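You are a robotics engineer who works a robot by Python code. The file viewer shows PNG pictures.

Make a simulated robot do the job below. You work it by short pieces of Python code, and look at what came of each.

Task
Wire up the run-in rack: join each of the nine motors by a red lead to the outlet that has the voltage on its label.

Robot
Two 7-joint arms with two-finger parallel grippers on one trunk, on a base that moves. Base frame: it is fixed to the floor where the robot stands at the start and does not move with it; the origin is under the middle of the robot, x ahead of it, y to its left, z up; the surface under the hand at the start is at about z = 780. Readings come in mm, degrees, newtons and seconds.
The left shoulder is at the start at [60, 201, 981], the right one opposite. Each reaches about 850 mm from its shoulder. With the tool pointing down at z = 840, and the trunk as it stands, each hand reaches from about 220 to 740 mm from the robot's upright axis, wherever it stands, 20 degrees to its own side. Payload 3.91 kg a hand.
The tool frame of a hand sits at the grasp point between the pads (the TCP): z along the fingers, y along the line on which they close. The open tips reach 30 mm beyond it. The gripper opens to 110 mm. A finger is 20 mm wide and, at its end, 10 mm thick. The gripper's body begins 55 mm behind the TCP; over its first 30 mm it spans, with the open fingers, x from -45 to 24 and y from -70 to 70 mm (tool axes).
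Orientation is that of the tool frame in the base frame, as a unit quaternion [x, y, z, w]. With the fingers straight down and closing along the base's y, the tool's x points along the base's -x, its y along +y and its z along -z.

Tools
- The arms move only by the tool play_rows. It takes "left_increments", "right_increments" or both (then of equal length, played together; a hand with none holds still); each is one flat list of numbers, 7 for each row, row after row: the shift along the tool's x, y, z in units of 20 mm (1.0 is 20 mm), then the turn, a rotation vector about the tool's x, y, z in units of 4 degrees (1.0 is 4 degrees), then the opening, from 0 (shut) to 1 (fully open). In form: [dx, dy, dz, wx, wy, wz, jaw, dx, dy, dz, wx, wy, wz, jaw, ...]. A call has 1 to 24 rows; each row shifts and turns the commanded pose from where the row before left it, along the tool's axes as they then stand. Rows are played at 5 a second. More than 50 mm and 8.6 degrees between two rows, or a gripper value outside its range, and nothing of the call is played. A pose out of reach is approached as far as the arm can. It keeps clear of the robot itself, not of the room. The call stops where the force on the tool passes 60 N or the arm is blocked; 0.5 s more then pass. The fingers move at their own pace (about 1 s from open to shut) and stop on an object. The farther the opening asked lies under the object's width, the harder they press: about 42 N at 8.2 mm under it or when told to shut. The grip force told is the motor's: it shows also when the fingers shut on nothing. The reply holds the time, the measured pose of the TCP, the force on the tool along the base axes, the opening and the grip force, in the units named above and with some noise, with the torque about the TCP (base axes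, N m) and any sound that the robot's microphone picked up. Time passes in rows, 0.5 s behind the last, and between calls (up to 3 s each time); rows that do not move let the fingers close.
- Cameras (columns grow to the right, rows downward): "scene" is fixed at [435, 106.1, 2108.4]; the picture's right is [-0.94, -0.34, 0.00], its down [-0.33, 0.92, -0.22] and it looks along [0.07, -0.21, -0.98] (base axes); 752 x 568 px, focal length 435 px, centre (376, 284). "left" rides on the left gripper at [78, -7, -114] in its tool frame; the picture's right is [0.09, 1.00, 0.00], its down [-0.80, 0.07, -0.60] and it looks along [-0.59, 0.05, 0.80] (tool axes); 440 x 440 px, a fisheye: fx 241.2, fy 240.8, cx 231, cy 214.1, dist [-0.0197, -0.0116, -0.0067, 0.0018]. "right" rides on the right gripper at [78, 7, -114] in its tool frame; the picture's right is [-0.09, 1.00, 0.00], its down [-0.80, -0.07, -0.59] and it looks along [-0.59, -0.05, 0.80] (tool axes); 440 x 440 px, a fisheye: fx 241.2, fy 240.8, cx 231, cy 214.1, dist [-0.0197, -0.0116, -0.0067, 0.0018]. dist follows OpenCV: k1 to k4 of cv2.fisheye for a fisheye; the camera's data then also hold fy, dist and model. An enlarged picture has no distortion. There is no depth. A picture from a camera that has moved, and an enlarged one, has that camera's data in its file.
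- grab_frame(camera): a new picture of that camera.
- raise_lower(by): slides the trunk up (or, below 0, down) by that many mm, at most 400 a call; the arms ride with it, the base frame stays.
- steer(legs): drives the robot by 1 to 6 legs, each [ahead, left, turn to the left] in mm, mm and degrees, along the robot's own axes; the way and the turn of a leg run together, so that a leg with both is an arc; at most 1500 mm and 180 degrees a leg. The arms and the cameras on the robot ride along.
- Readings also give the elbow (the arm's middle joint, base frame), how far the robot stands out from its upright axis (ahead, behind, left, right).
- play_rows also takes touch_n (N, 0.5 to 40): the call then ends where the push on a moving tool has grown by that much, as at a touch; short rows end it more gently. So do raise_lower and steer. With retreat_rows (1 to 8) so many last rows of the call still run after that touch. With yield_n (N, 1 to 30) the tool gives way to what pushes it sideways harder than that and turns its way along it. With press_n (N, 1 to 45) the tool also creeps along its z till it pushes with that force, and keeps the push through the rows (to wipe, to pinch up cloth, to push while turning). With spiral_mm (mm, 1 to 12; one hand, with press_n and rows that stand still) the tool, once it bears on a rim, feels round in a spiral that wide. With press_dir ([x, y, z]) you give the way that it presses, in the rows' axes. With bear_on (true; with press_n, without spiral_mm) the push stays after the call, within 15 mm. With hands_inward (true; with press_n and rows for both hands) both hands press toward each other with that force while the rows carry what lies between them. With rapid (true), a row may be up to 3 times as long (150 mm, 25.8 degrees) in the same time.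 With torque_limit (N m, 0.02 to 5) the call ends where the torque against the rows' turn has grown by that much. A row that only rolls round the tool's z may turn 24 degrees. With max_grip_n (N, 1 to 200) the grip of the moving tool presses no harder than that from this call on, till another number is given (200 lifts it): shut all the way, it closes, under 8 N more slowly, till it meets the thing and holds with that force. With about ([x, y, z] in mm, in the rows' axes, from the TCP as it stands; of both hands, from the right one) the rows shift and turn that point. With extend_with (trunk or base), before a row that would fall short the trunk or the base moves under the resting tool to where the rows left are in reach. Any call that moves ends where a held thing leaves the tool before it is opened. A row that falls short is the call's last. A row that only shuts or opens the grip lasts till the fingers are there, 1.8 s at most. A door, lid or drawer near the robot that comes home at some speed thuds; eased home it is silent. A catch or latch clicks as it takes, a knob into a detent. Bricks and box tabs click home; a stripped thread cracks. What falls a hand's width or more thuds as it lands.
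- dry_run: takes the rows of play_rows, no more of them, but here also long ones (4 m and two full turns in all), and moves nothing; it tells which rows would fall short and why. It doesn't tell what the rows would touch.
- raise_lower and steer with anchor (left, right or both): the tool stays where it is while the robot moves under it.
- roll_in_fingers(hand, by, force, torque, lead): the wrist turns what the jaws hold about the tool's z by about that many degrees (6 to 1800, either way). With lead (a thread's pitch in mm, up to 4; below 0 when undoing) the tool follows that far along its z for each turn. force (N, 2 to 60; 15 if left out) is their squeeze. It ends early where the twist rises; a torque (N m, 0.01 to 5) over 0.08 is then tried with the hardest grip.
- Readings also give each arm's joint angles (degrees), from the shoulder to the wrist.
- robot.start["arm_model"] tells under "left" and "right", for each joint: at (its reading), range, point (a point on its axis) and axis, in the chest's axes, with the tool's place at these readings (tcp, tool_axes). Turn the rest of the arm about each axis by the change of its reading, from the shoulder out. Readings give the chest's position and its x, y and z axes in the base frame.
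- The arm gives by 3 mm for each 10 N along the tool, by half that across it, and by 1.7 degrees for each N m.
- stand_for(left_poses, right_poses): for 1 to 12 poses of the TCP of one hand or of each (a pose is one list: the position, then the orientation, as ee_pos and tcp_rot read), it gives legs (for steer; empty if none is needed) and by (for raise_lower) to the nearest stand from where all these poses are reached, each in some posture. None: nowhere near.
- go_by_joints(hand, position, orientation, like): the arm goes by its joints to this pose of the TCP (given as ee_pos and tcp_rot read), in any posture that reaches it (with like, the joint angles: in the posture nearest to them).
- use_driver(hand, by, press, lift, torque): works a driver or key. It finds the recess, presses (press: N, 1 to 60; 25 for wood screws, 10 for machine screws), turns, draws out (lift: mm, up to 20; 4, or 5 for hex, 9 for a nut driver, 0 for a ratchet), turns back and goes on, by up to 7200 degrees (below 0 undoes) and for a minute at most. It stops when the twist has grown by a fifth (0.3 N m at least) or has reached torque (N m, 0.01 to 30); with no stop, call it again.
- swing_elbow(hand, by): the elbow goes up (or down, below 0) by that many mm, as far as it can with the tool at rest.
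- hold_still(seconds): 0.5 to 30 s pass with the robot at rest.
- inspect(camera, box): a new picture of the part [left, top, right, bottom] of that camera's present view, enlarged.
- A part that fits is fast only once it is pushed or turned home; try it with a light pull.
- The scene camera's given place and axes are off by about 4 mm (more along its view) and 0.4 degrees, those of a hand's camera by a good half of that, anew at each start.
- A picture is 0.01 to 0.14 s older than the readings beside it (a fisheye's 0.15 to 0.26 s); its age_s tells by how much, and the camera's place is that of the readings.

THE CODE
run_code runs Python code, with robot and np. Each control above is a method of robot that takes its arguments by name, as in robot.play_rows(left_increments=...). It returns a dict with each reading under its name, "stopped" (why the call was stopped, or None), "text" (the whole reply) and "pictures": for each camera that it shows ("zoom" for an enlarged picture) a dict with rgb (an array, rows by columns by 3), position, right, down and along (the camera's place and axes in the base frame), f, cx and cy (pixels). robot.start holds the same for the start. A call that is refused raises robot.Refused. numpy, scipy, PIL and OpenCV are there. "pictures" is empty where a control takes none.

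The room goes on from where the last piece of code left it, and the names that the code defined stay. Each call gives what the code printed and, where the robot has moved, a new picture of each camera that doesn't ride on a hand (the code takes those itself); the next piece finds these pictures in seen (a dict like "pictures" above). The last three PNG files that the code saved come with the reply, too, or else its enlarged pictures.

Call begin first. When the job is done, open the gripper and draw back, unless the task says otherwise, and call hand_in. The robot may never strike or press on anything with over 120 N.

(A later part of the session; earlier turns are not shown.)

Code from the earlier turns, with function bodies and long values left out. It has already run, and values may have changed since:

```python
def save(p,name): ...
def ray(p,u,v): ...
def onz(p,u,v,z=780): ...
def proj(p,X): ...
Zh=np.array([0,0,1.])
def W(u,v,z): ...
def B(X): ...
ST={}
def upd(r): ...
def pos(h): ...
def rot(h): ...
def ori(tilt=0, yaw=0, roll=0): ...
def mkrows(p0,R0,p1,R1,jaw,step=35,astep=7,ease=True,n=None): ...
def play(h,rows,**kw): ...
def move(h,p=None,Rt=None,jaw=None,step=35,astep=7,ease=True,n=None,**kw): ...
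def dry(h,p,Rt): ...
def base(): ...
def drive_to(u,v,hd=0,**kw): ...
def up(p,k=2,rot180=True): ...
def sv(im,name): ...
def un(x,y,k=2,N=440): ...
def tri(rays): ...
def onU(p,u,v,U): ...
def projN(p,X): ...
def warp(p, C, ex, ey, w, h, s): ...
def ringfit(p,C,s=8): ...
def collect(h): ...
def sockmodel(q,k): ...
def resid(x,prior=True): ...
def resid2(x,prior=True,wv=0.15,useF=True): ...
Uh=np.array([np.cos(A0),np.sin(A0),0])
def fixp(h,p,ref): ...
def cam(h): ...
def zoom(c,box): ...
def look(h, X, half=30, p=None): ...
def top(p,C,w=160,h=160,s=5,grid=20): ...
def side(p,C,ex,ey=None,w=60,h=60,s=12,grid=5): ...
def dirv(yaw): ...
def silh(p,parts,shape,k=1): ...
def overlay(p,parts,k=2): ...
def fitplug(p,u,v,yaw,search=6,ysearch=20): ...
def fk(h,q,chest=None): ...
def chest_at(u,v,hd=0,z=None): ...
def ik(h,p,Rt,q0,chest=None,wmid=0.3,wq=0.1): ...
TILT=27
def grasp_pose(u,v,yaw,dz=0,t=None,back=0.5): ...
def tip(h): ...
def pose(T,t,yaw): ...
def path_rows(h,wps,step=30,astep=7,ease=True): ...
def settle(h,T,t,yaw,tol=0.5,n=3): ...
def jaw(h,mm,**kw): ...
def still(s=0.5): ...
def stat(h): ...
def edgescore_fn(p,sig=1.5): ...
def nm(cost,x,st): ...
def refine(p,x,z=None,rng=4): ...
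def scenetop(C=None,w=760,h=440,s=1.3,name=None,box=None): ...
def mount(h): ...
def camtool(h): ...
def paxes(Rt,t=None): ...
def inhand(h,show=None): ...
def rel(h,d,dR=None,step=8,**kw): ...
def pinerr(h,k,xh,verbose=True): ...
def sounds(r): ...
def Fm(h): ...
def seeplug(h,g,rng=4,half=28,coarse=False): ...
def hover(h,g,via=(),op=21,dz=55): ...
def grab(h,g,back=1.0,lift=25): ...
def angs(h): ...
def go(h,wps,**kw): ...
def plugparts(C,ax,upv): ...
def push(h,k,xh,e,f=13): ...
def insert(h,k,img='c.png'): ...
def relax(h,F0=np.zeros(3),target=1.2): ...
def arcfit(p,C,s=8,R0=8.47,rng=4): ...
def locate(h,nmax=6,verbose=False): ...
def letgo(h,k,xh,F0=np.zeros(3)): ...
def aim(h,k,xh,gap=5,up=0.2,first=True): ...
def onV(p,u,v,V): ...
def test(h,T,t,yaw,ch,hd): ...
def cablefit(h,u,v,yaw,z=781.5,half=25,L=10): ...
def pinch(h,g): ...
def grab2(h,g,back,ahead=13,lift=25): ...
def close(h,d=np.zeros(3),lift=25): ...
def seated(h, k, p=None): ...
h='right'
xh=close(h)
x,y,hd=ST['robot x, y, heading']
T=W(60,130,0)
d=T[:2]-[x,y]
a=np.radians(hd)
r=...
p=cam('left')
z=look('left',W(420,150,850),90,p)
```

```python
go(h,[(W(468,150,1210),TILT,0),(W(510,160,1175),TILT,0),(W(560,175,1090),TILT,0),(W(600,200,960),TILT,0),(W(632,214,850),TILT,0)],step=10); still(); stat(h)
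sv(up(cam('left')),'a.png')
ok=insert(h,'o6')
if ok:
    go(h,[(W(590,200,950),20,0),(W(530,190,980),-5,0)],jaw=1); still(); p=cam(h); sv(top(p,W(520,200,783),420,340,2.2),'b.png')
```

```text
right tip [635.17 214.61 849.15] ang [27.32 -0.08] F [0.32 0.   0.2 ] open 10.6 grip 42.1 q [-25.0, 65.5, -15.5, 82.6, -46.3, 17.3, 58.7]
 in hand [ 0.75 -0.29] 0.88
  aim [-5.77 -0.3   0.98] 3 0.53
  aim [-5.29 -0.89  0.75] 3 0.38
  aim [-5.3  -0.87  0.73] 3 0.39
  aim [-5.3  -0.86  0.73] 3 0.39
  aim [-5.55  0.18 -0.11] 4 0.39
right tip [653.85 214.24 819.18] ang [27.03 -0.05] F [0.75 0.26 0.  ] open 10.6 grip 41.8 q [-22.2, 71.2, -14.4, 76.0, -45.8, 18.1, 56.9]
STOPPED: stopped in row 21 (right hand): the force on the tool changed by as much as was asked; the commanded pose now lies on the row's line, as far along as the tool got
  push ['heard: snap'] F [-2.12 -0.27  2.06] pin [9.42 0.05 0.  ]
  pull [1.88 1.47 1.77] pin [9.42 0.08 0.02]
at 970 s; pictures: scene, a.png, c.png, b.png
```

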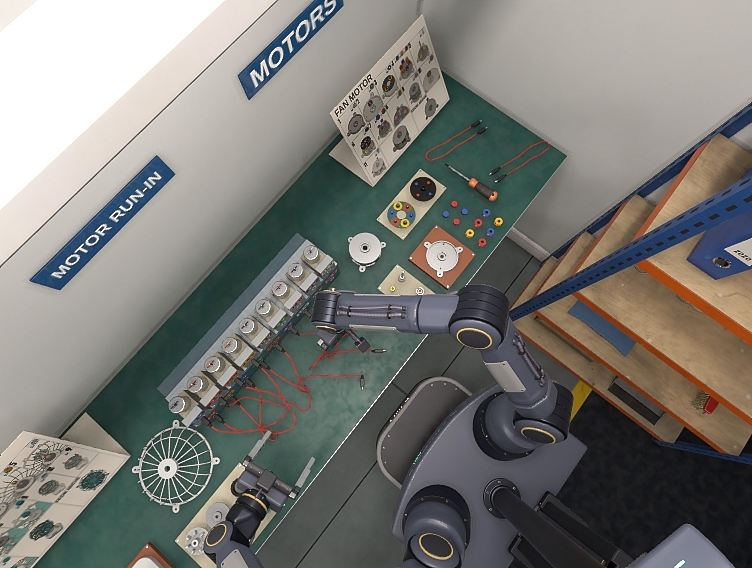

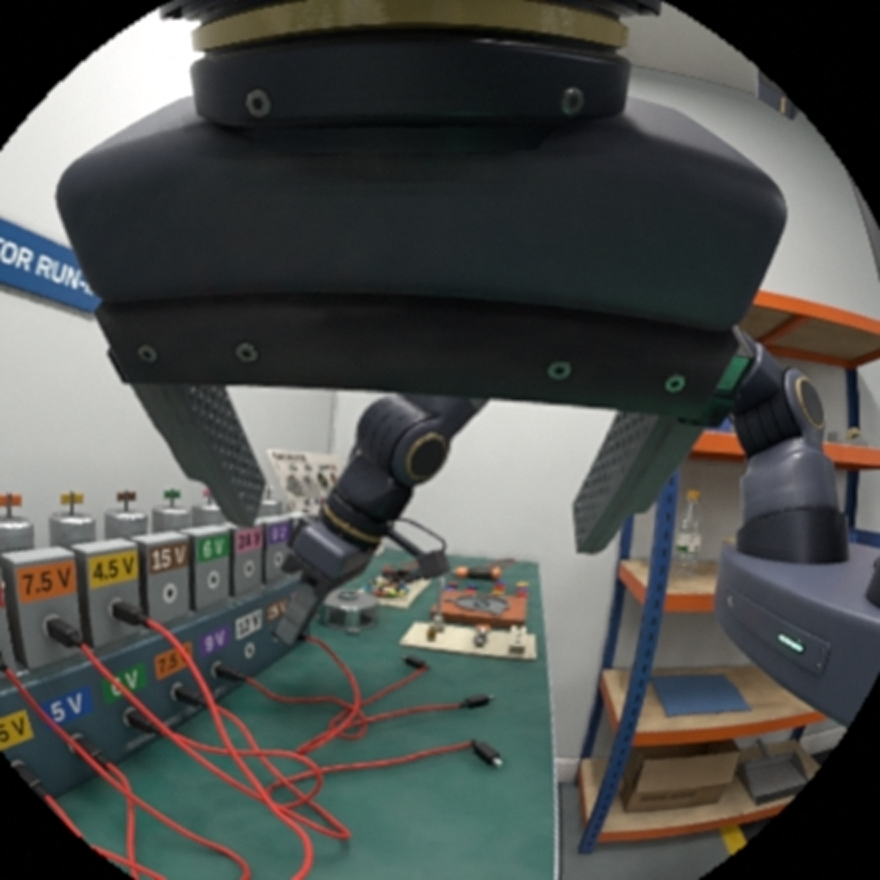

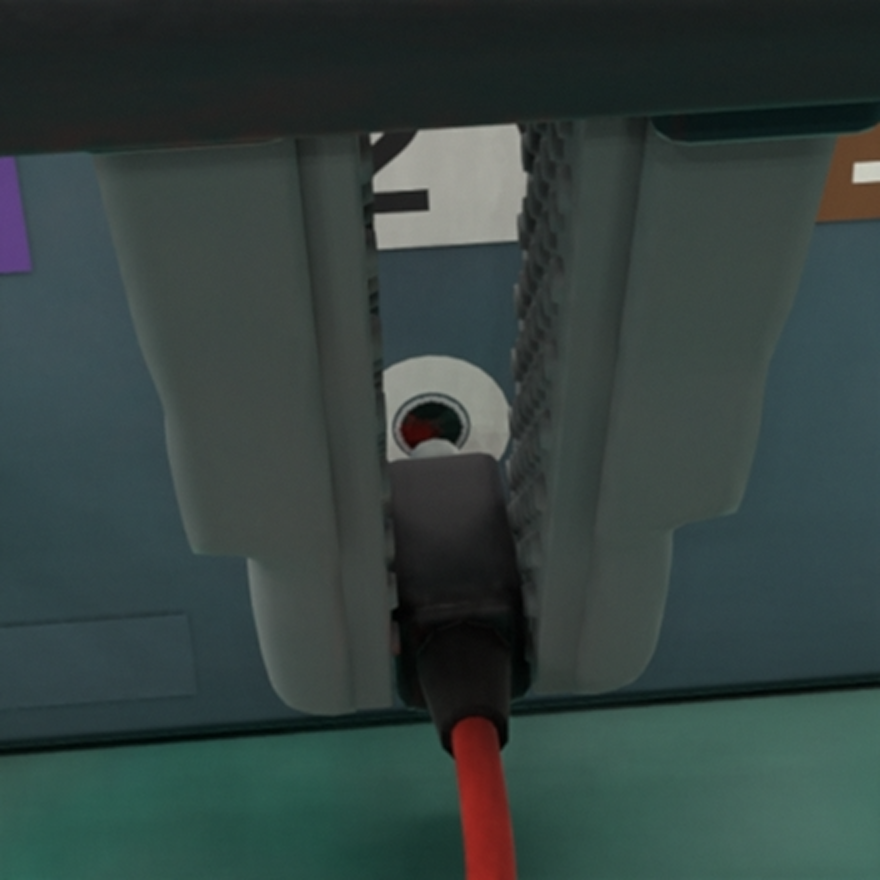

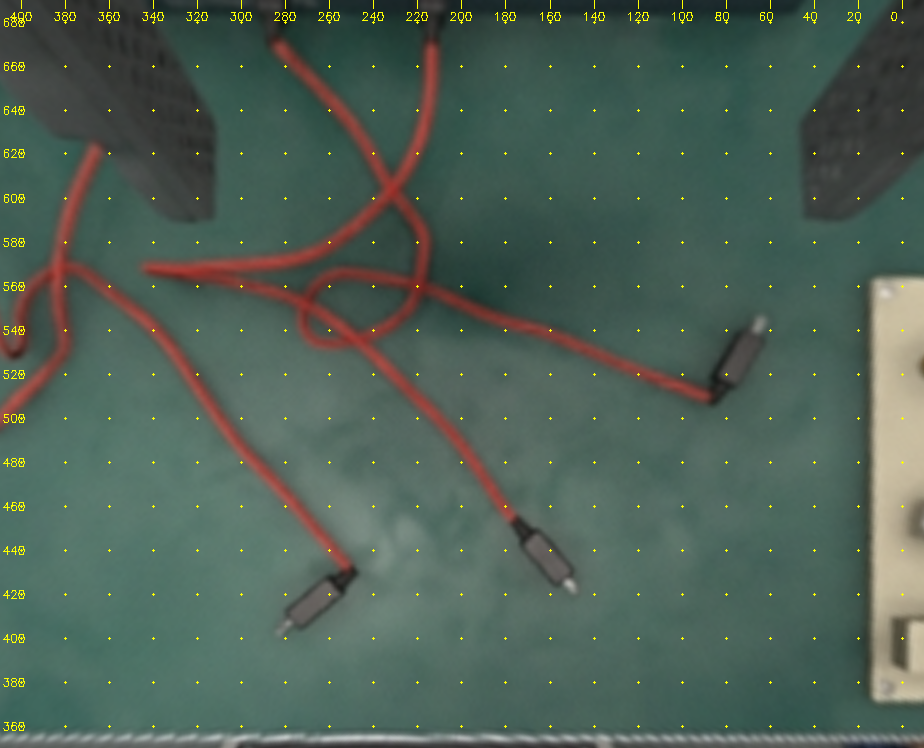

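```python
go('left',[(W(430,560,1100),30,-40)])
x,sc=seeplug(h,[416,267,130],coarse=True); print(x,sc)
g=hover(h,x,via=[(W(450,250,920),5,60)]); sv(seeplug.im,'a.png')
xh=grab(h,g,back=2.5,lift=25); sv(inhand.im,'b.png')
if xh is not None:
    r=go(h,[(W(440,280,900),20,90),(W(500,290,970),20,30),(W(575,280,950),TILT,0),(W(630,278,922),TILT,0)],step=8,astep=4,touch_n=3); still(); stat(h)
    sv(up(cam(h)),'c.png'); print(inhand(h))
```

```text
[417.28 265.06 130.64] 0.9527843876293717
hover fit [418.69 267.49 129.43] 0.88
right tip [417.29 265.   842.42] ang [ 27.19 130.54] F [-0.83  0.24 -0.1 ] open 21.3 grip 0.0 q [15.4, 70.0, 40.4, 93.5, -44.9, 53.2, -83.2]
 low fit [418.12 267.56 129.56] 0.87 [-0.18 -0.2   0.  ]
STOPPED: stopped in row 9 (right hand): the force on the tool changed by as much as was asked; the commanded pose now lies on the row's line, as far along as the tool got
right tip [420.9  264.5  785.08] ang [ 26.63 129.7 ] F [-0.23  0.34  0.1 ] open 21.3 grip 0.0 q [15.7, 76.1, 35.9, 91.0, -48.5, 47.4, -84.2]
 down fit [418.69 269.58 130.06] 0.84 [-1.69  1.94  0.  ] 786.2874150309327
right tip [419.35 267.43 784.52] ang [ 26.78 129.6 ] F [ 0.35 -0.41  0.  ] open 10.7 grip 42.0 q [15.4, 76.2, 35.8, 91.1, -48.5, 47.2, -83.9]
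 in hand [-0.96 -0.32] 0.89
right tip [629.25 275.39 921.16] ang [26.55 -0.01] F [-0.5  -0.39  0.5 ] open 10.7 grip 41.9 q [-32.9, 61.7, -14.2, 77.8, -34.8, 29.5, 51.9]
(array([-1.05, -0.37]), np.float64(0.8825759116041414))
at 1002 s; pictures: scene, a.png, b.png, c.png
```

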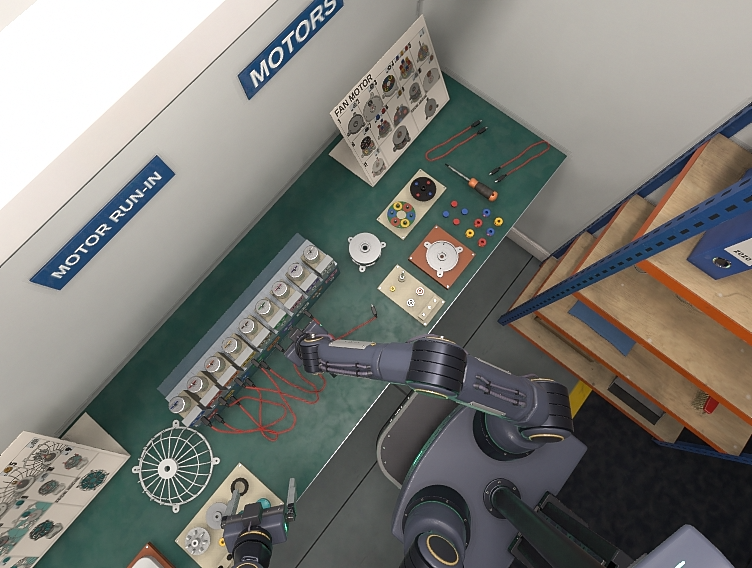

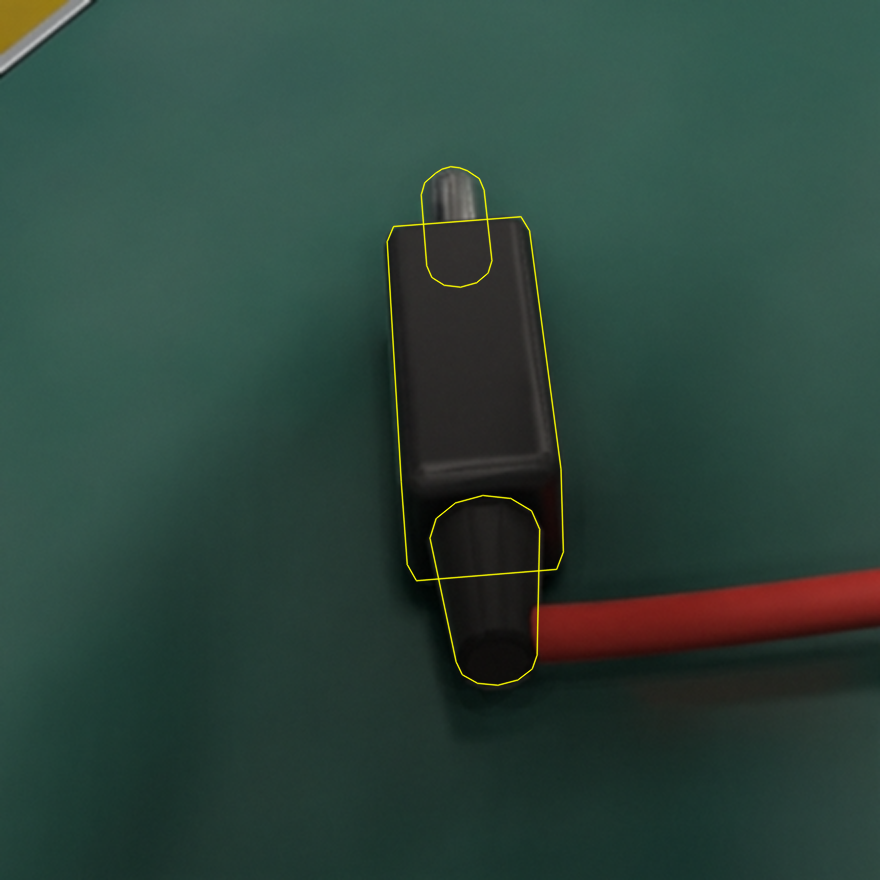

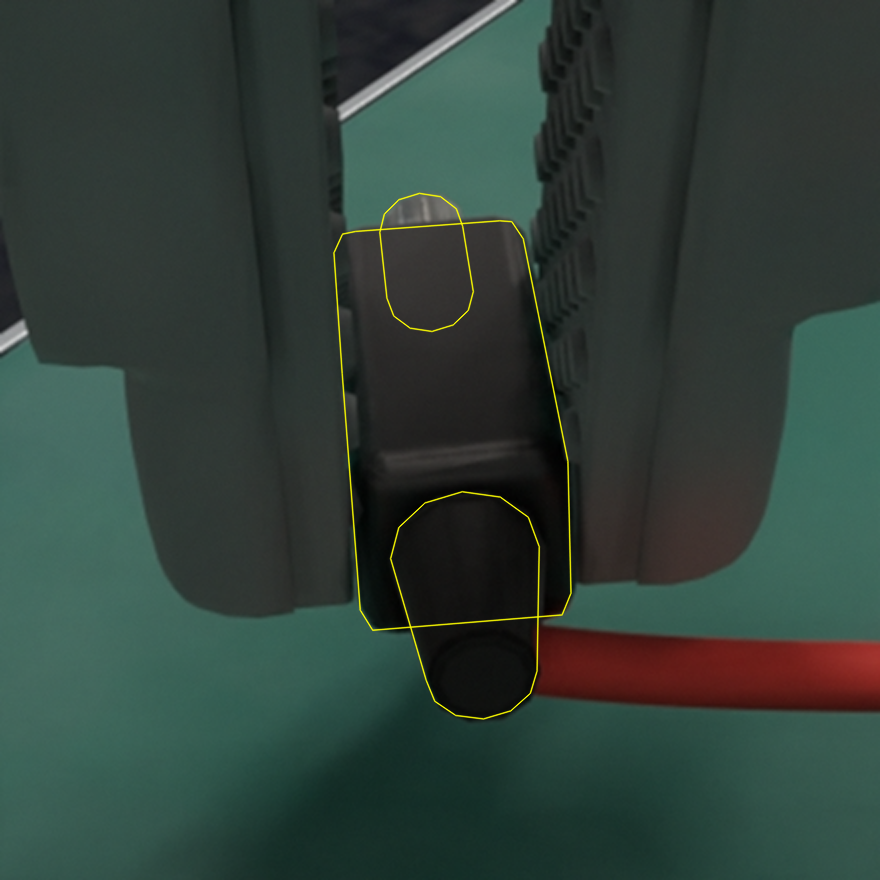

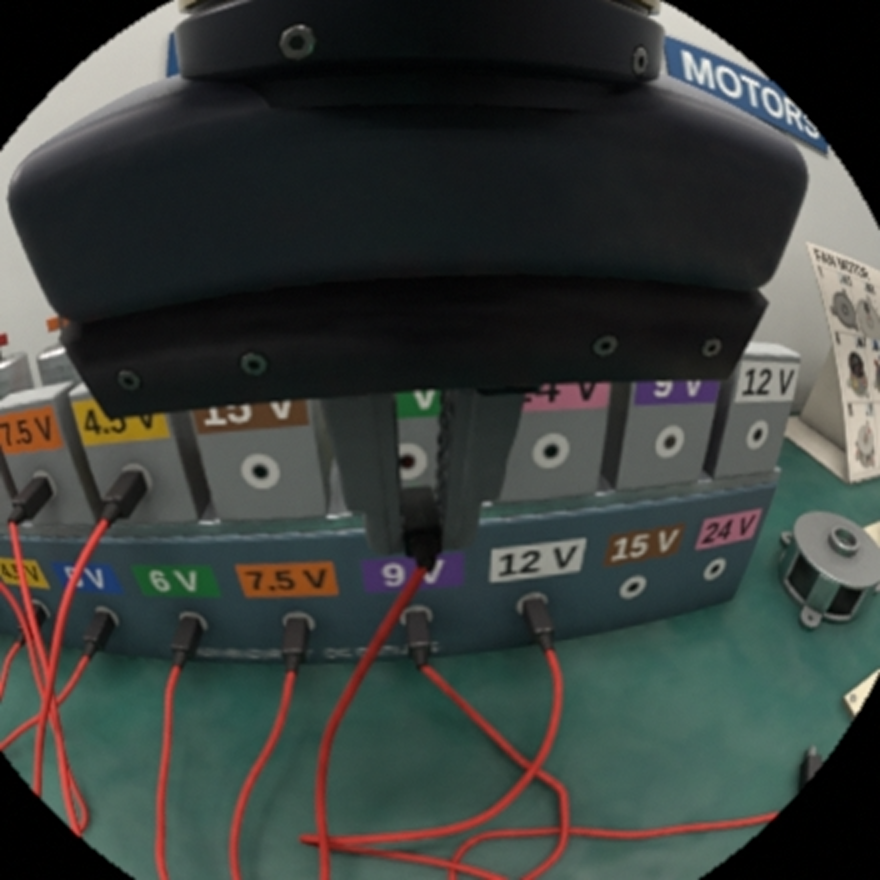

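```python
ok=insert(h,'m5')
if ok:
    go(h,[(W(590,270,1000),20,0),(W(450,130,1150),10,0)],jaw=1); still(); scenetop(name='a.png')
np.set_printoptions(precision=1)
for st in[(130,-40,0,1125),(130,-20,-20,1125),(140,-30,-35,1125)]:
    ch=chest_at(*st); print(st)
    for T,t,y in[(W(630,-636,786),27,-107),(W(660,-647,786),27,-107),(W(510,-541,786),27,73),(W(478,-532,786),27,73),(W(640,-580,1290),27,-50),(W(490,-560,782),0,73),(W(655,-520,782),0,-107)]:
        test('right',T,t,y,ch,st[2])
```

```text
in hand [-1.05 -0.37] 0.88
  aim [-4.35  0.79 -0.97] 6 0.28
  aim [-4.97  0.43  0.18] 6 0.26
right tip [655.56 277.98 914.33] ang [26.82 -0.03] F [-0.32 -0.   -0.4 ] open 10.7 grip 41.7 q [-30.1, 65.0, -12.5, 71.2, -34.0, 31.5, 48.9]
STOPPED: stopped in row 21 (right hand): the force on the tool changed by as much as was asked; the commanded pose now lies on the row's line, as far along as the tool got
  push ['heard: snap'] F [-2.03 -1.36 -1.28] pin [10.09 -0.14 -0.39]
  pull [ 1.44  0.24 -1.84] pin [10.23 -0.09 -0.45]
(130, -40, 0, 1125)
   right [ 630. -636.  786.] 27 -107 q [ 29.  65. -12.  57. -45.  48. 105.] err 0.0 elbow [ 459. -427. 1207.] wrist [ 661. -534.  995.]
   right [ 660. -647.  786.] 27 -107 q [ 30.  71.  -9.  45. -44.  55. 100.] err 0.0 elbow [ 464. -430. 1176.] wrist [ 691. -545.  995.]
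   right [ 510. -541.  786.] 27 73 q [  67.   54.   20.   76.   -8.   53. -124.] err 0.0 elbow [ 294. -546. 1227.] wrist [ 479. -643.  995.]
   right [ 478. -532.  786.] 27 73 q [  68.   50.   16.   83.   -4.   49. -129.] err 0.0 elbow [ 285. -542. 1246.] wrist [ 447. -634.  995.]
   right [ 640. -580. 1290.] 27 -50 q [ 10.  20. -12.  48. -26.  80.  24.] err 0.0 elbow [ 300. -368. 1418.] wrist [ 571. -498. 1499.]
   right [ 490. -560.  782.] 0 73 q [ 53.  46.   7.  92. -36.  32. -93.] err 0.0 elbow [ 334. -503. 1281.] wrist [ 490. -560. 1017.]
   right [ 655. -520.  782.] 0 -107 q [ 32.  61.  -1.  63. -22.  47.  88.] err 0.0 elbow [ 438. -445. 1228.] wrist [ 655. -520. 1017.]
(130, -20, -20, 1125)
   right [ 630. -636.  786.] 27 -107 q [ 11.  87.  -8.  22. -42.  65.  93.] err 0.0 elbow [ 405. -405. 1118.] wrist [ 661. -534.  995.]
   right [ 660. -647.  786.] 27 -107 q [  14.   97.   71.    3. -119.   73.   86.] err 14.4 elbow [ 402. -397. 1058.] wrist [ 674. -537.  997.]
   right [ 510. -541.  786.] 27 73 q [  44.   68.   27.   59.  -23.   63. -113.] err 0.0 elbow [ 243. -539. 1172.] wrist [ 479. -643.  995.]
   right [ 478. -532.  786.] 27 73 q [  48.   64.   28.   68.  -23.   58. -113.] err 0.0 elbow [ 218. -546. 1188.] wrist [ 447. -634.  995.]
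   right [ 640. -580. 1290.] 27 -50 q [ -5.  49.  -8.  10. -26.  95.  18.] err 0.0 elbow [ 336. -368. 1341.] wrist [ 571. -498. 1499.]
   right [ 490. -560.  782.] 0 73 q [ 30.  58.  10.  76. -40.  44. -90.] err 0.0 elbow [ 283. -499. 1242.] wrist [ 490. -560. 1017.]
   right [ 655. -520.  782.] 0 -107 q [ 12.  80.   2.  34. -25.  64.  86.] err 0.0 elbow [ 394. -420. 1155.] wrist [ 655. -520. 1017.]
(140, -30, -35, 1125)
   right [ 630. -636.  786.] 27 -107 q [  -2.  103.   77.    3. -126.   73.   87.] err 19.7 elbow [ 362. -389. 1058.] wrist [ 637. -523.  998.]
   right [ 660. -647.  786.] 27 -107 q [  -2.  103.   91.    3. -140.   70.   87.] err 43.5 elbow [ 363. -388. 1057.] wrist [ 639. -522. 1000.]
   right [ 510. -541.  786.] 27 73 q [  21.   77.   17.   48.  -15.   67. -115.] err 0.0 elbow [ 245. -517. 1159.] wrist [ 479. -643.  995.]
   right [ 478. -532.  786.] 27 73 q [  28.   73.   25.   59.  -24.   63. -111.] err 0.0 elbow [ 206. -536. 1168.] wrist [ 447. -634.  995.]
   right [ 640. -580. 1290.] 27 -50 q [ -17.   61.   91.    3. -123.   95.   19.] err 22.1 elbow [ 318. -370. 1309.] wrist [ 549. -486. 1484.]
   right [ 490. -560.  782.] 0 73 q [ 14.  69.  12.  66. -42.  50. -88.] err 0.0 elbow [ 258. -496. 1216.] wrist [ 490. -560. 1017.]
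   right [ 655. -520.  782.] 0 -107 q [ -3. 101.  65.   3. -86.  79.  82.] err 7.9 elbow [ 367. -385. 1070.] wrist [ 646. -515. 1018.]
at 1021 s; pictures: scene, c.png, a.png
```

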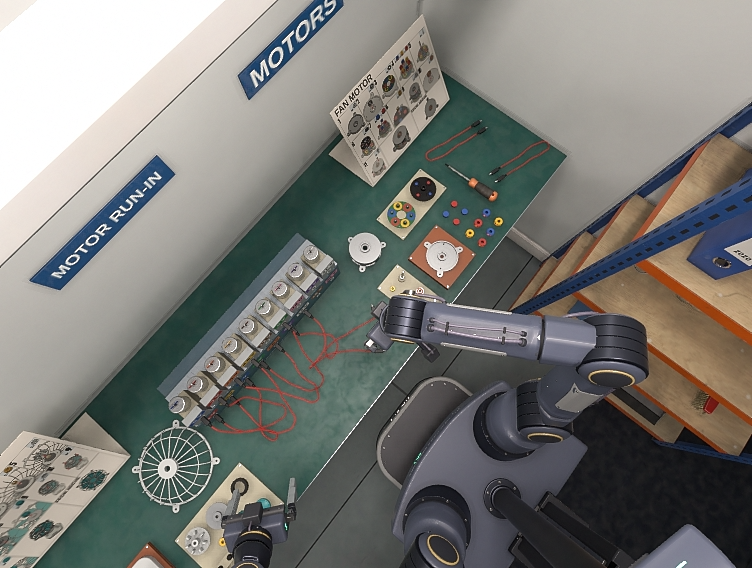

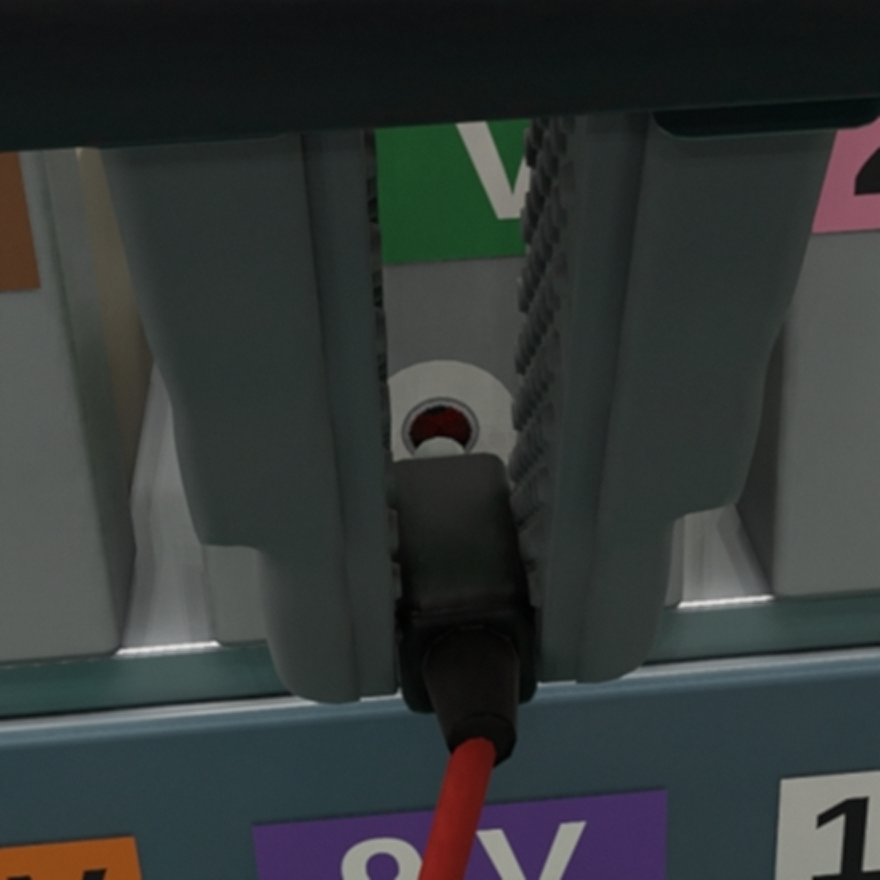

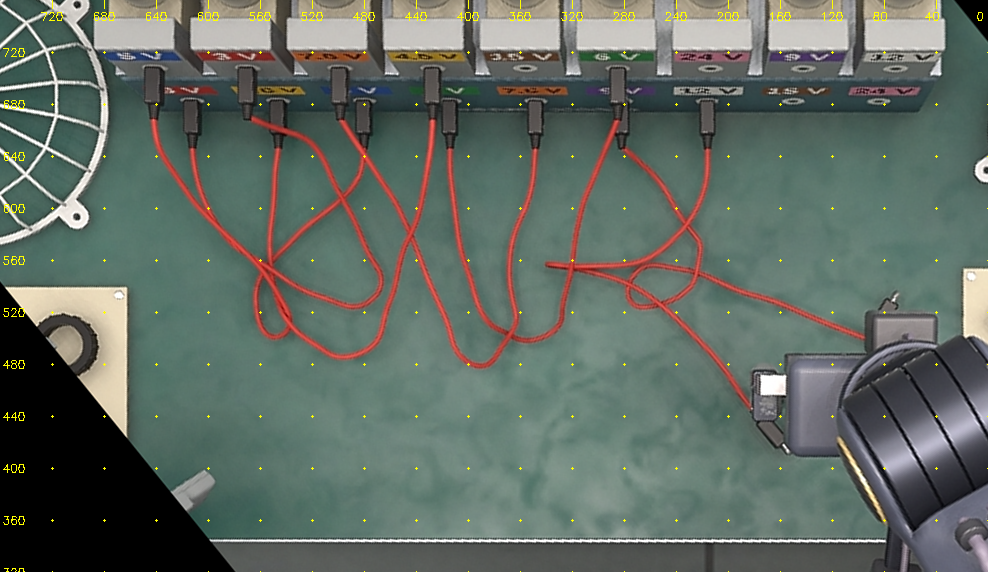

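```python
go('left',[(W(400,470,1200),10,0)]); go('right',[(W(470,90,1200),10,0)]); print(ST['stands out'],B(ST['right_elbow']))
r=upd(robot.steer(legs=[[0,0,20]])); drive_to(90,130,20); drive_to(158,0,20); print(ST['stands out'],B(ST['right_elbow']),ST['chest position']); stat('right')
ch=None
for T,t,y in[(W(630,-636,786),27,-107),(W(510,-541,786),27,73),(W(478,-532,786),27,73),(W(630,-580,1320),27,-50),(W(580,-540,1000),0,0)]: test('right',T,t,y,None,20)
```

```text
[493.0, 287.0, 389.0, 353.0] [ 132.7  -24.2 1445.7]
base [ 90.9 130.9  20.1] None
base [155.4  -0.2  19.8] None
[493.0, 287.0, 388.0, 353.0] [ 373.7 -221.5 1448.7] [148.6, -51.1, 1125.8]
right tip [ 649.7    0.7 1199.8] ang [10.  20.3] F [0.7 0.7 0.4] open 109.9 grip 0.0 q [-25.9, 13.4, -6.9, 86.1, -20.9, 78.0, 21.1]
   right [ 630. -636.  786.] 27 -107 q [ 53.  56. -23.  67. -27.  33.  89.] err 0.0 elbow [ 535. -367. 1227.] wrist [ 661. -534.  995.]
   right [ 510. -541.  786.] 27 73 q [ 100.   53.   23.   71.   -3.   60. -140.] err 0.0 elbow [ 346. -484. 1228.] wrist [ 479. -643.  995.]
   right [ 478. -532.  786.] 27 73 q [ 103.   50.   22.   76.   -1.   57. -144.] err 0.0 elbow [ 333. -481. 1242.] wrist [ 447. -634.  995.]
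   right [ 630. -580. 1320.] 27 -50 q [ 36.   6. -28.  49.  -8.  81.   4.] err 0.0 elbow [ 355. -284. 1435.] wrist [ 561. -498. 1529.]
   right [ 580. -540. 1000.] 0 0 q [ 51.  20. -24.  82.   2.  60. -53.] err 0.0 elbow [ 418. -325. 1392.] wrist [ 580. -540. 1235.]
at 1031 s; pictures: scene
```

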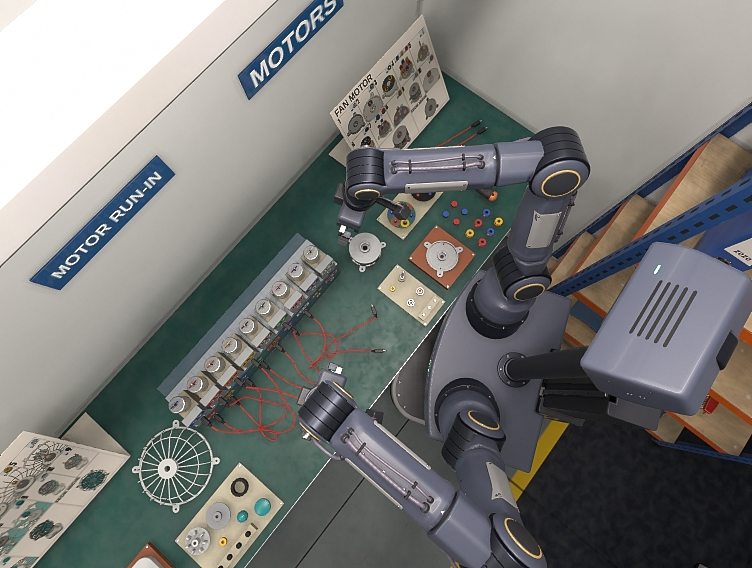

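```python
h='right'
go(h,[(W(690,-200,1150),5,0),(W(650,-400,1080),0,-10)],step=25); stat(h); print(B(ST['right_elbow']))
go(h,[(W(600,-540,980),0,-10)],step=25); still(); stat(h); print(B(ST['right_elbow']),ST['chest position'])
p=cam(h); sv(top(p,W(570,-560,783),420,380,2.2),'a.png'); sv(up(p),'b.png')
for g in([630,-636,-107],[660,-647,-107],[510,-541,73],[478,-532,73]): print(seeplug(h,g,coarse=True))
```

```text
right tip [ 650.9 -399.8 1080.8] ang [ 0.2 -9.6] F [-0.  -0.9  1. ] open 109.9 grip 0.0 q [17.2, 11.8, -32.7, 86.4, -7.2, 68.4, -17.0]
[ 385.8 -269.3 1429.9]
right tip [ 601.6 -539.2  981.2] ang [  0.  -10.1] F [ 0.6 -0.6 -0.1] open 109.9 grip 0.0 q [43.9, 25.4, -33.3, 80.3, 9.0, 58.8, -45.4]
[ 450.  -317.6 1377.3] [148.8, -51.5, 1125.3]
(array([ 632.2, -632.4, -107.9]), np.float64(0.8514325357892423))
(array([ 662.7, -642.5, -108.1]), np.float64(0.8861715483686107))
(array([ 511.5, -537.4,   74.2]), np.float64(0.9112349734169486))
(array([ 479.3, -527.5,   73.2]), np.float64(0.969410459815715))
at 1039 s; pictures: scene, a.png, b.png
```

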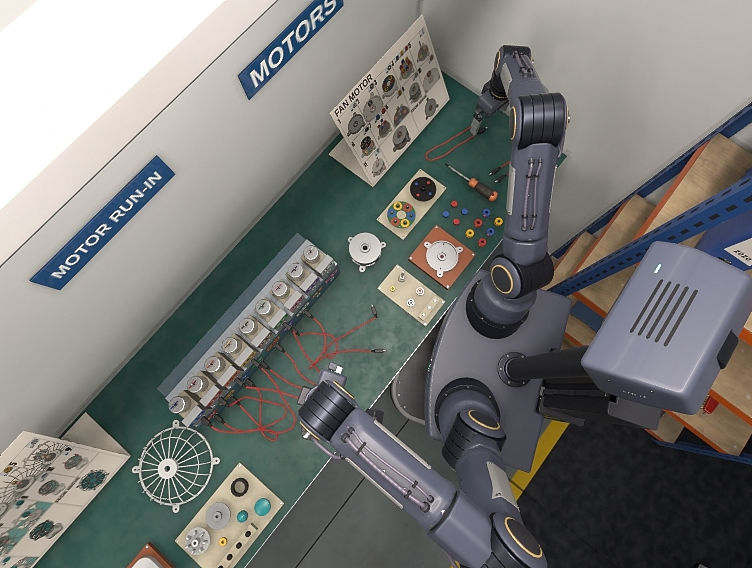

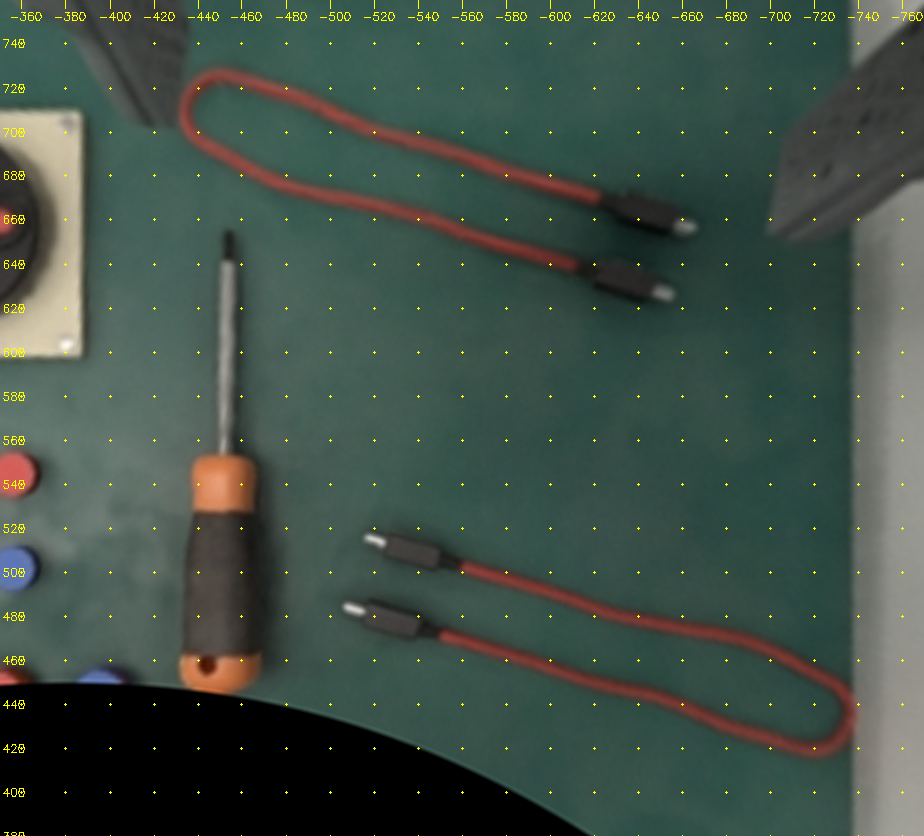

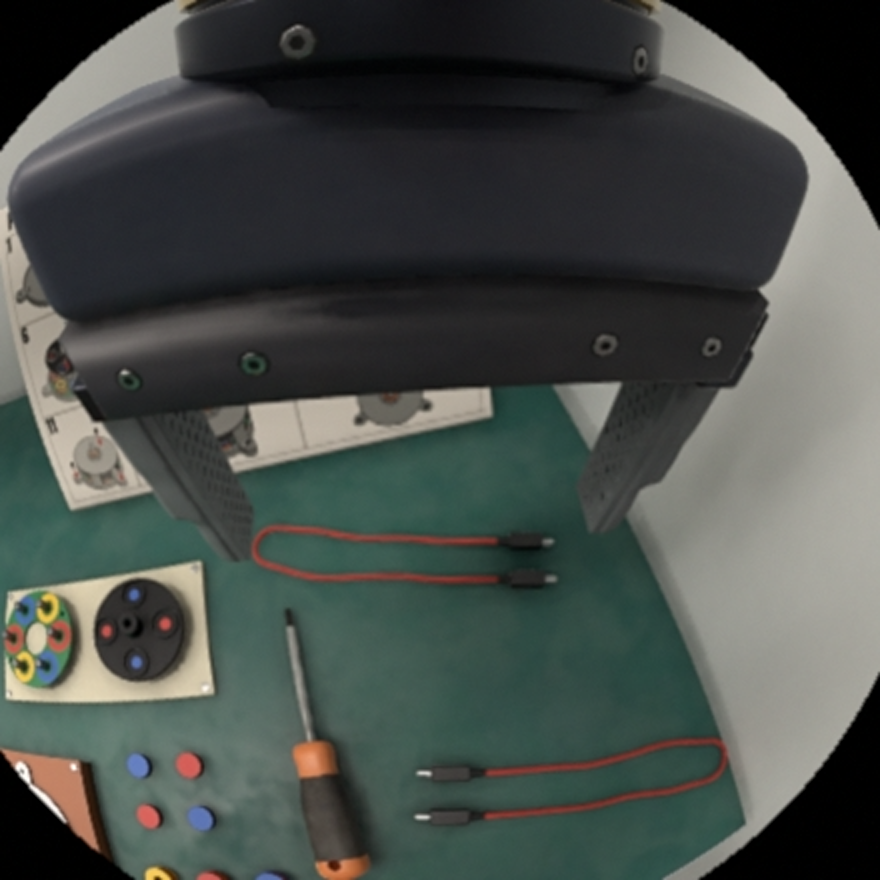

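```python
g=hover(h,[632.2,-632.4,-108],via=[(W(610,-560,920),5,-70)]); sv(seeplug.im,'a.png'); print(B(ST['right_elbow']))
xh=grab(h,g,back=2.0,lift=25); sv(inhand.im,'b.png')
if xh is not None:
    go(h,[(W(665,-590,920),20,-100),(W(680,-570,1050),20,-70),(W(680,-570,1180),25,-45)],step=12,astep=5); stat(h); print(B(ST['right_elbow']))
    go(h,[(W(670,-540,1320),35,-25)],step=10,astep=4); still(2); stat(h); print(B(ST['right_elbow']),ST['chest position']); sv(up(cam(h)),'c.png')
```

```text
hover fit [ 633.1 -629.2 -108.1] 0.84
right tip [ 629.9 -631.7  839.2] ang [  26.7 -108.1] F [ 0.3 -0.5  0.4] open 21.2 grip 0.1 q [33.7, 61.8, -63.0, 70.4, 29.7, 37.6, 52.0]
[ 583.5 -278.7 1219.2]
 low fit [ 633.9 -630.5 -107.8] 0.82 [-1.1  0.7  0. ]
STOPPED: stopped in row 9 (right hand): the force on the tool changed by as much as was asked; the commanded pose now lies on the row's line, as far along as the tool got
right tip [ 631.3 -627.7  784.8] ang [  27.  -108.2] F [0.1 0.  0.2] open 21.3 grip 0.0 q [36.2, 68.0, -60.4, 67.9, 31.4, 33.6, 54.5]
 down fit [ 631.7 -632.2 -107.7] 0.83 [ 0.8 -2.   0. ] 785.210296512828
right tip [ 632.2 -629.7  784.8] ang [  27.1 -108.1] F [-0.4  0.7  1. ] open 10.8 grip 42.0 q [36.6, 68.2, -60.4, 67.1, 31.3, 34.0, 54.6]
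 in hand [-1.2 -0.3] 0.86
right tip [ 681.  -568.7 1180.3] ang [ 24.8 -45. ] F [ 0.1 -0.5 -0.6] open 10.8 grip 42.0 q [15.1, 15.0, -57.4, 68.2, 7.3, 59.7, -4.6]
[ 402.8 -264.2 1425.2]
right tip [ 670.  -538.4 1320.5] ang [ 35.2 -25. ] F [-0.  -0.5 -0.5] open 10.8 grip 42.2 q [6.5, 0.1, -52.2, 59.4, 0.3, 69.4, -18.1]
[ 324.4 -274.4 1443.4] [148.6, -51.3, 1124.9]
at 1068 s; pictures: scene, a.png, b.png, c.png
```

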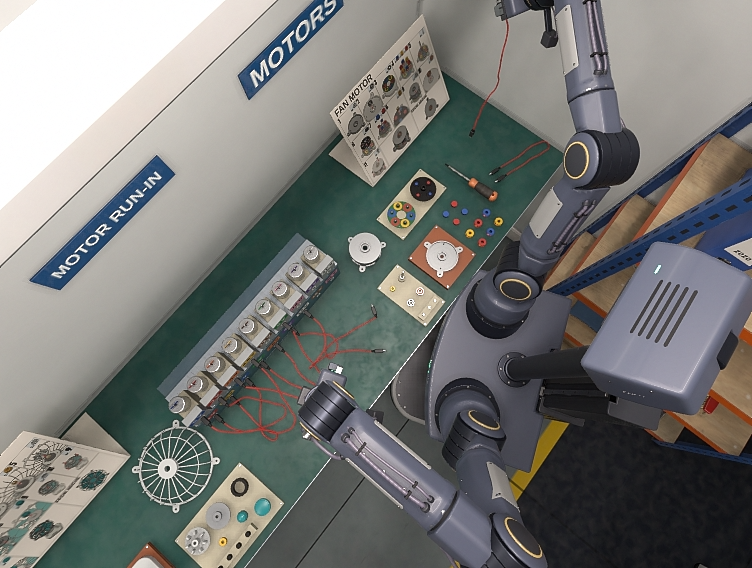

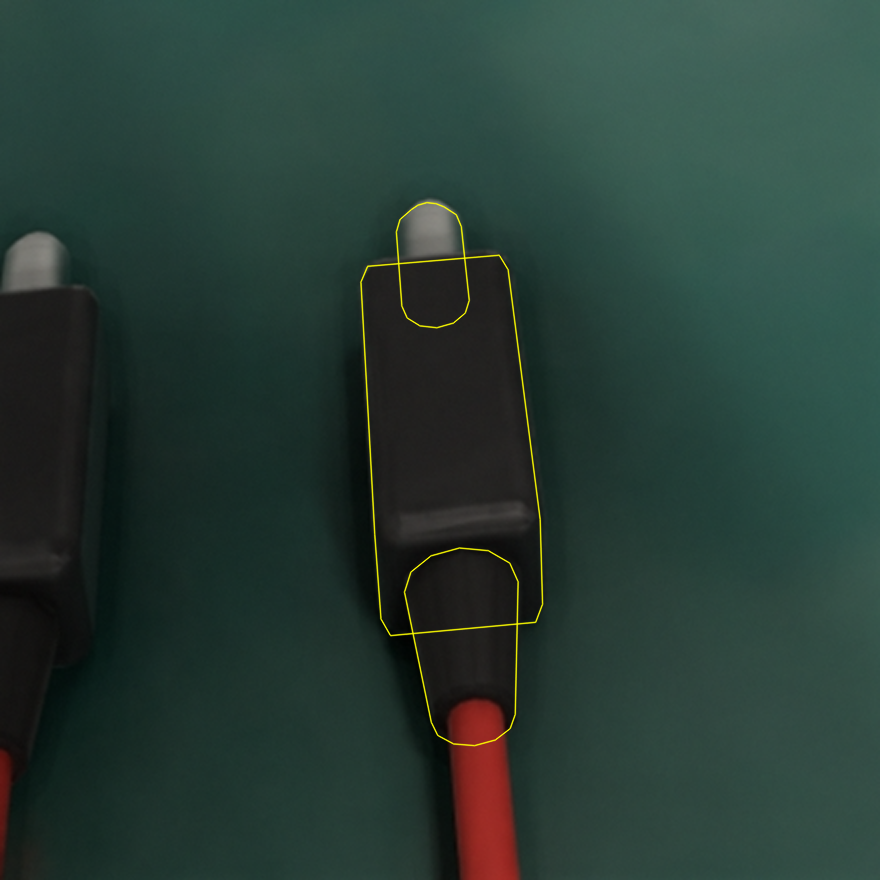

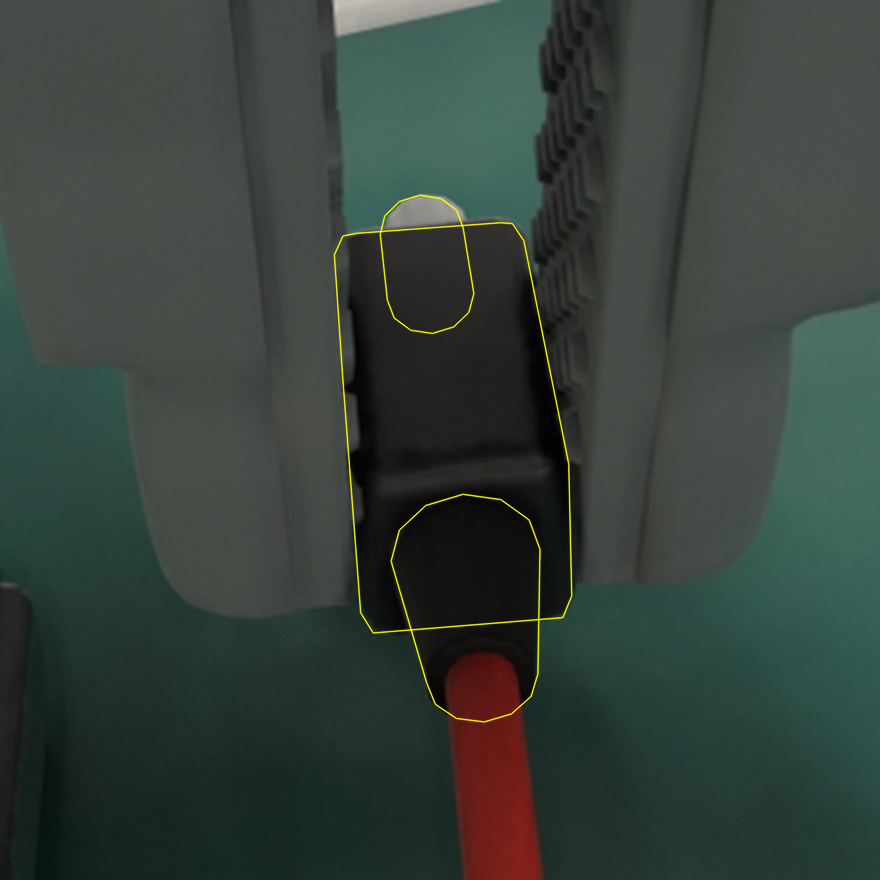

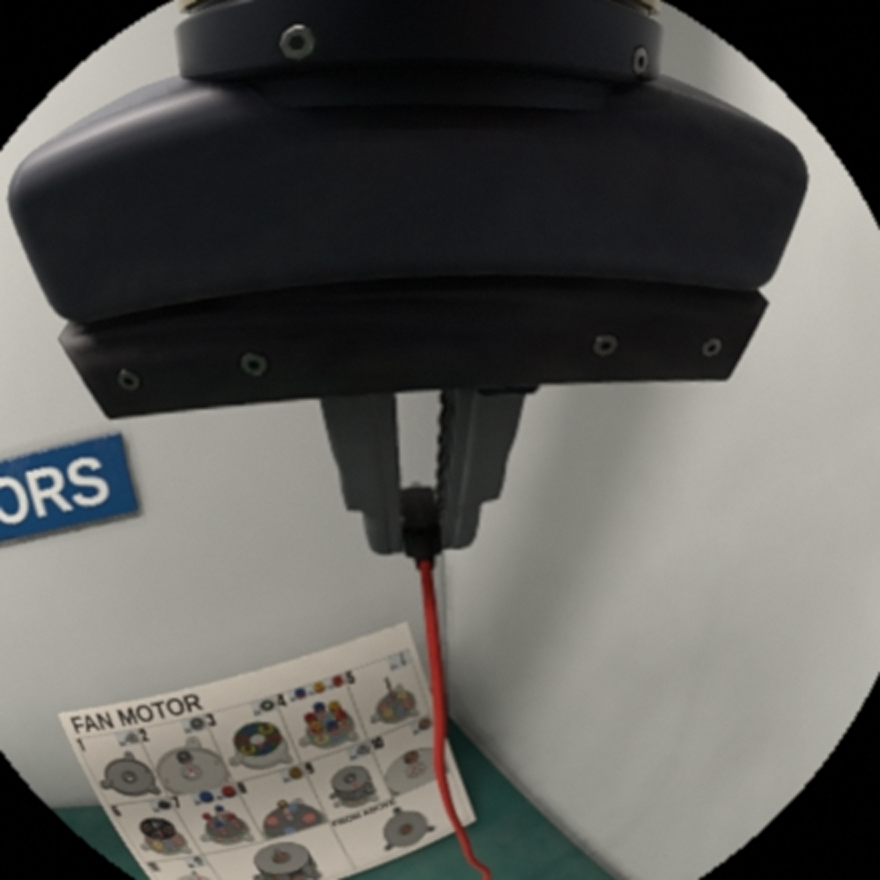

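```python
go(h,[(W(720,-400,1320),30,-10),(W(725,-260,1320),TILT,0)],step=10,astep=4); still(); stat(h)
drive_to(50,310,20,touch_n=15); stat(h)
r=upd(robot.steer(legs=[[0,0,float(-base()[2])]],anchor='right')); print(r['stopped'],base()); stat(h); stat('left'); print(inhand(h))
```

```text
right tip [ 724.9 -261.5 1319.6] ang [27.  0.] F [ 0.9  0.4 -0.4] open 10.8 grip 42.1 q [-14.4, -0.8, -24.3, 69.8, -22.5, 79.2, 3.4]
base [ 46.5 314.5  20.3] None
right tip [ 616.7   56.  1320.1] ang [27.   0.1] F [-0.4 -0.  -0.9] open 10.8 grip 42.2 q [-14.4, -0.8, -24.3, 69.8, -22.4, 79.2, 3.3]
None [ 50.7 314.7  -0.6]
right tip [ 613.5   50.  1320. ] ang [26.9 -0.2] F [ 0.7 -0.2 -1.2] open 10.8 grip 41.8 q [-21.4, 19.0, -15.4, 56.5, -16.6, 79.9, 2.1]
left tip [ 442.   524.4 1200.9] ang [10.1 -0.3] F [-0.3 -0.2  0.5] open 110.0 grip 0.1 q [-2.8, -0.6, 15.4, 99.0, -22.6, 78.7, 20.4]
(array([-1.1, -0.2]), np.float64(0.8679901454210662))
at 1087 s; pictures: scene, 1935_zoom.png
```

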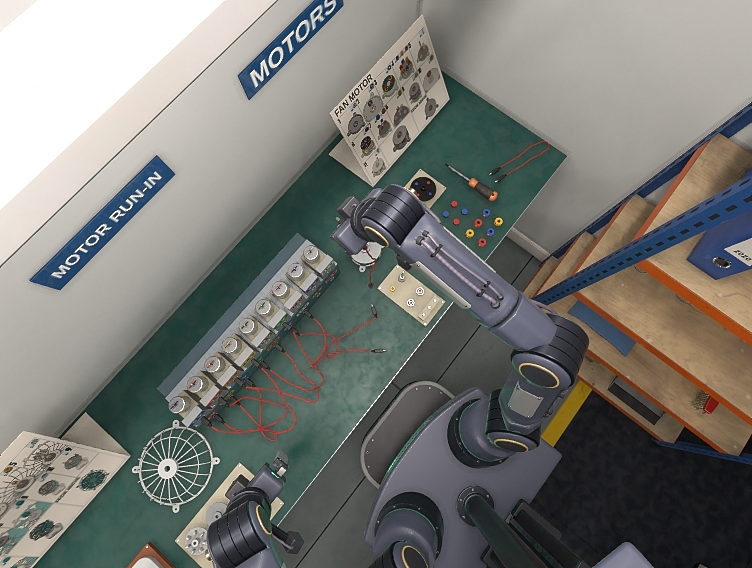

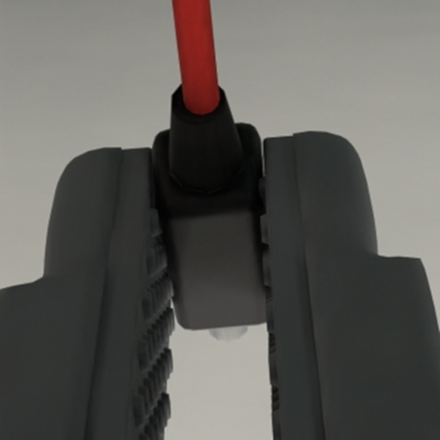

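```python
go('left',[(W(430,600,1050),45,-60)])
go(h,[(W(570,130,1300),TILT,0),(W(470,320,1250),TILT,0)],step=8); still(3); stat(h); sv(up(cam('left')),'a.png')
go(h,[(W(470,320,1212),TILT,0),(W(505,295,1175),TILT,0),(W(550,250,1085),TILT,0),(W(595,195,960),TILT,0),(W(632,150,850),TILT,0)],step=10); still(); stat(h)
sv(up(cam(h)),'b.png')
```

```text
right tip [ 469.1  318.1 1247.1] ang [27.   0.4] F [ 0.   0.2 -0.8] open 10.8 grip 42.5 q [-53.2, 16.7, -3.7, 88.2, -33.2, 73.5, 53.3]
right tip [632.  148.8 853. ] ang [26.9 -0.2] F [0.7 0.7 0.1] open 10.8 grip 41.8 q [-18.8, 55.9, -23.2, 98.4, -46.5, 4.1, 50.3]
at 1115 s; pictures: scene, a.png, b.png
```

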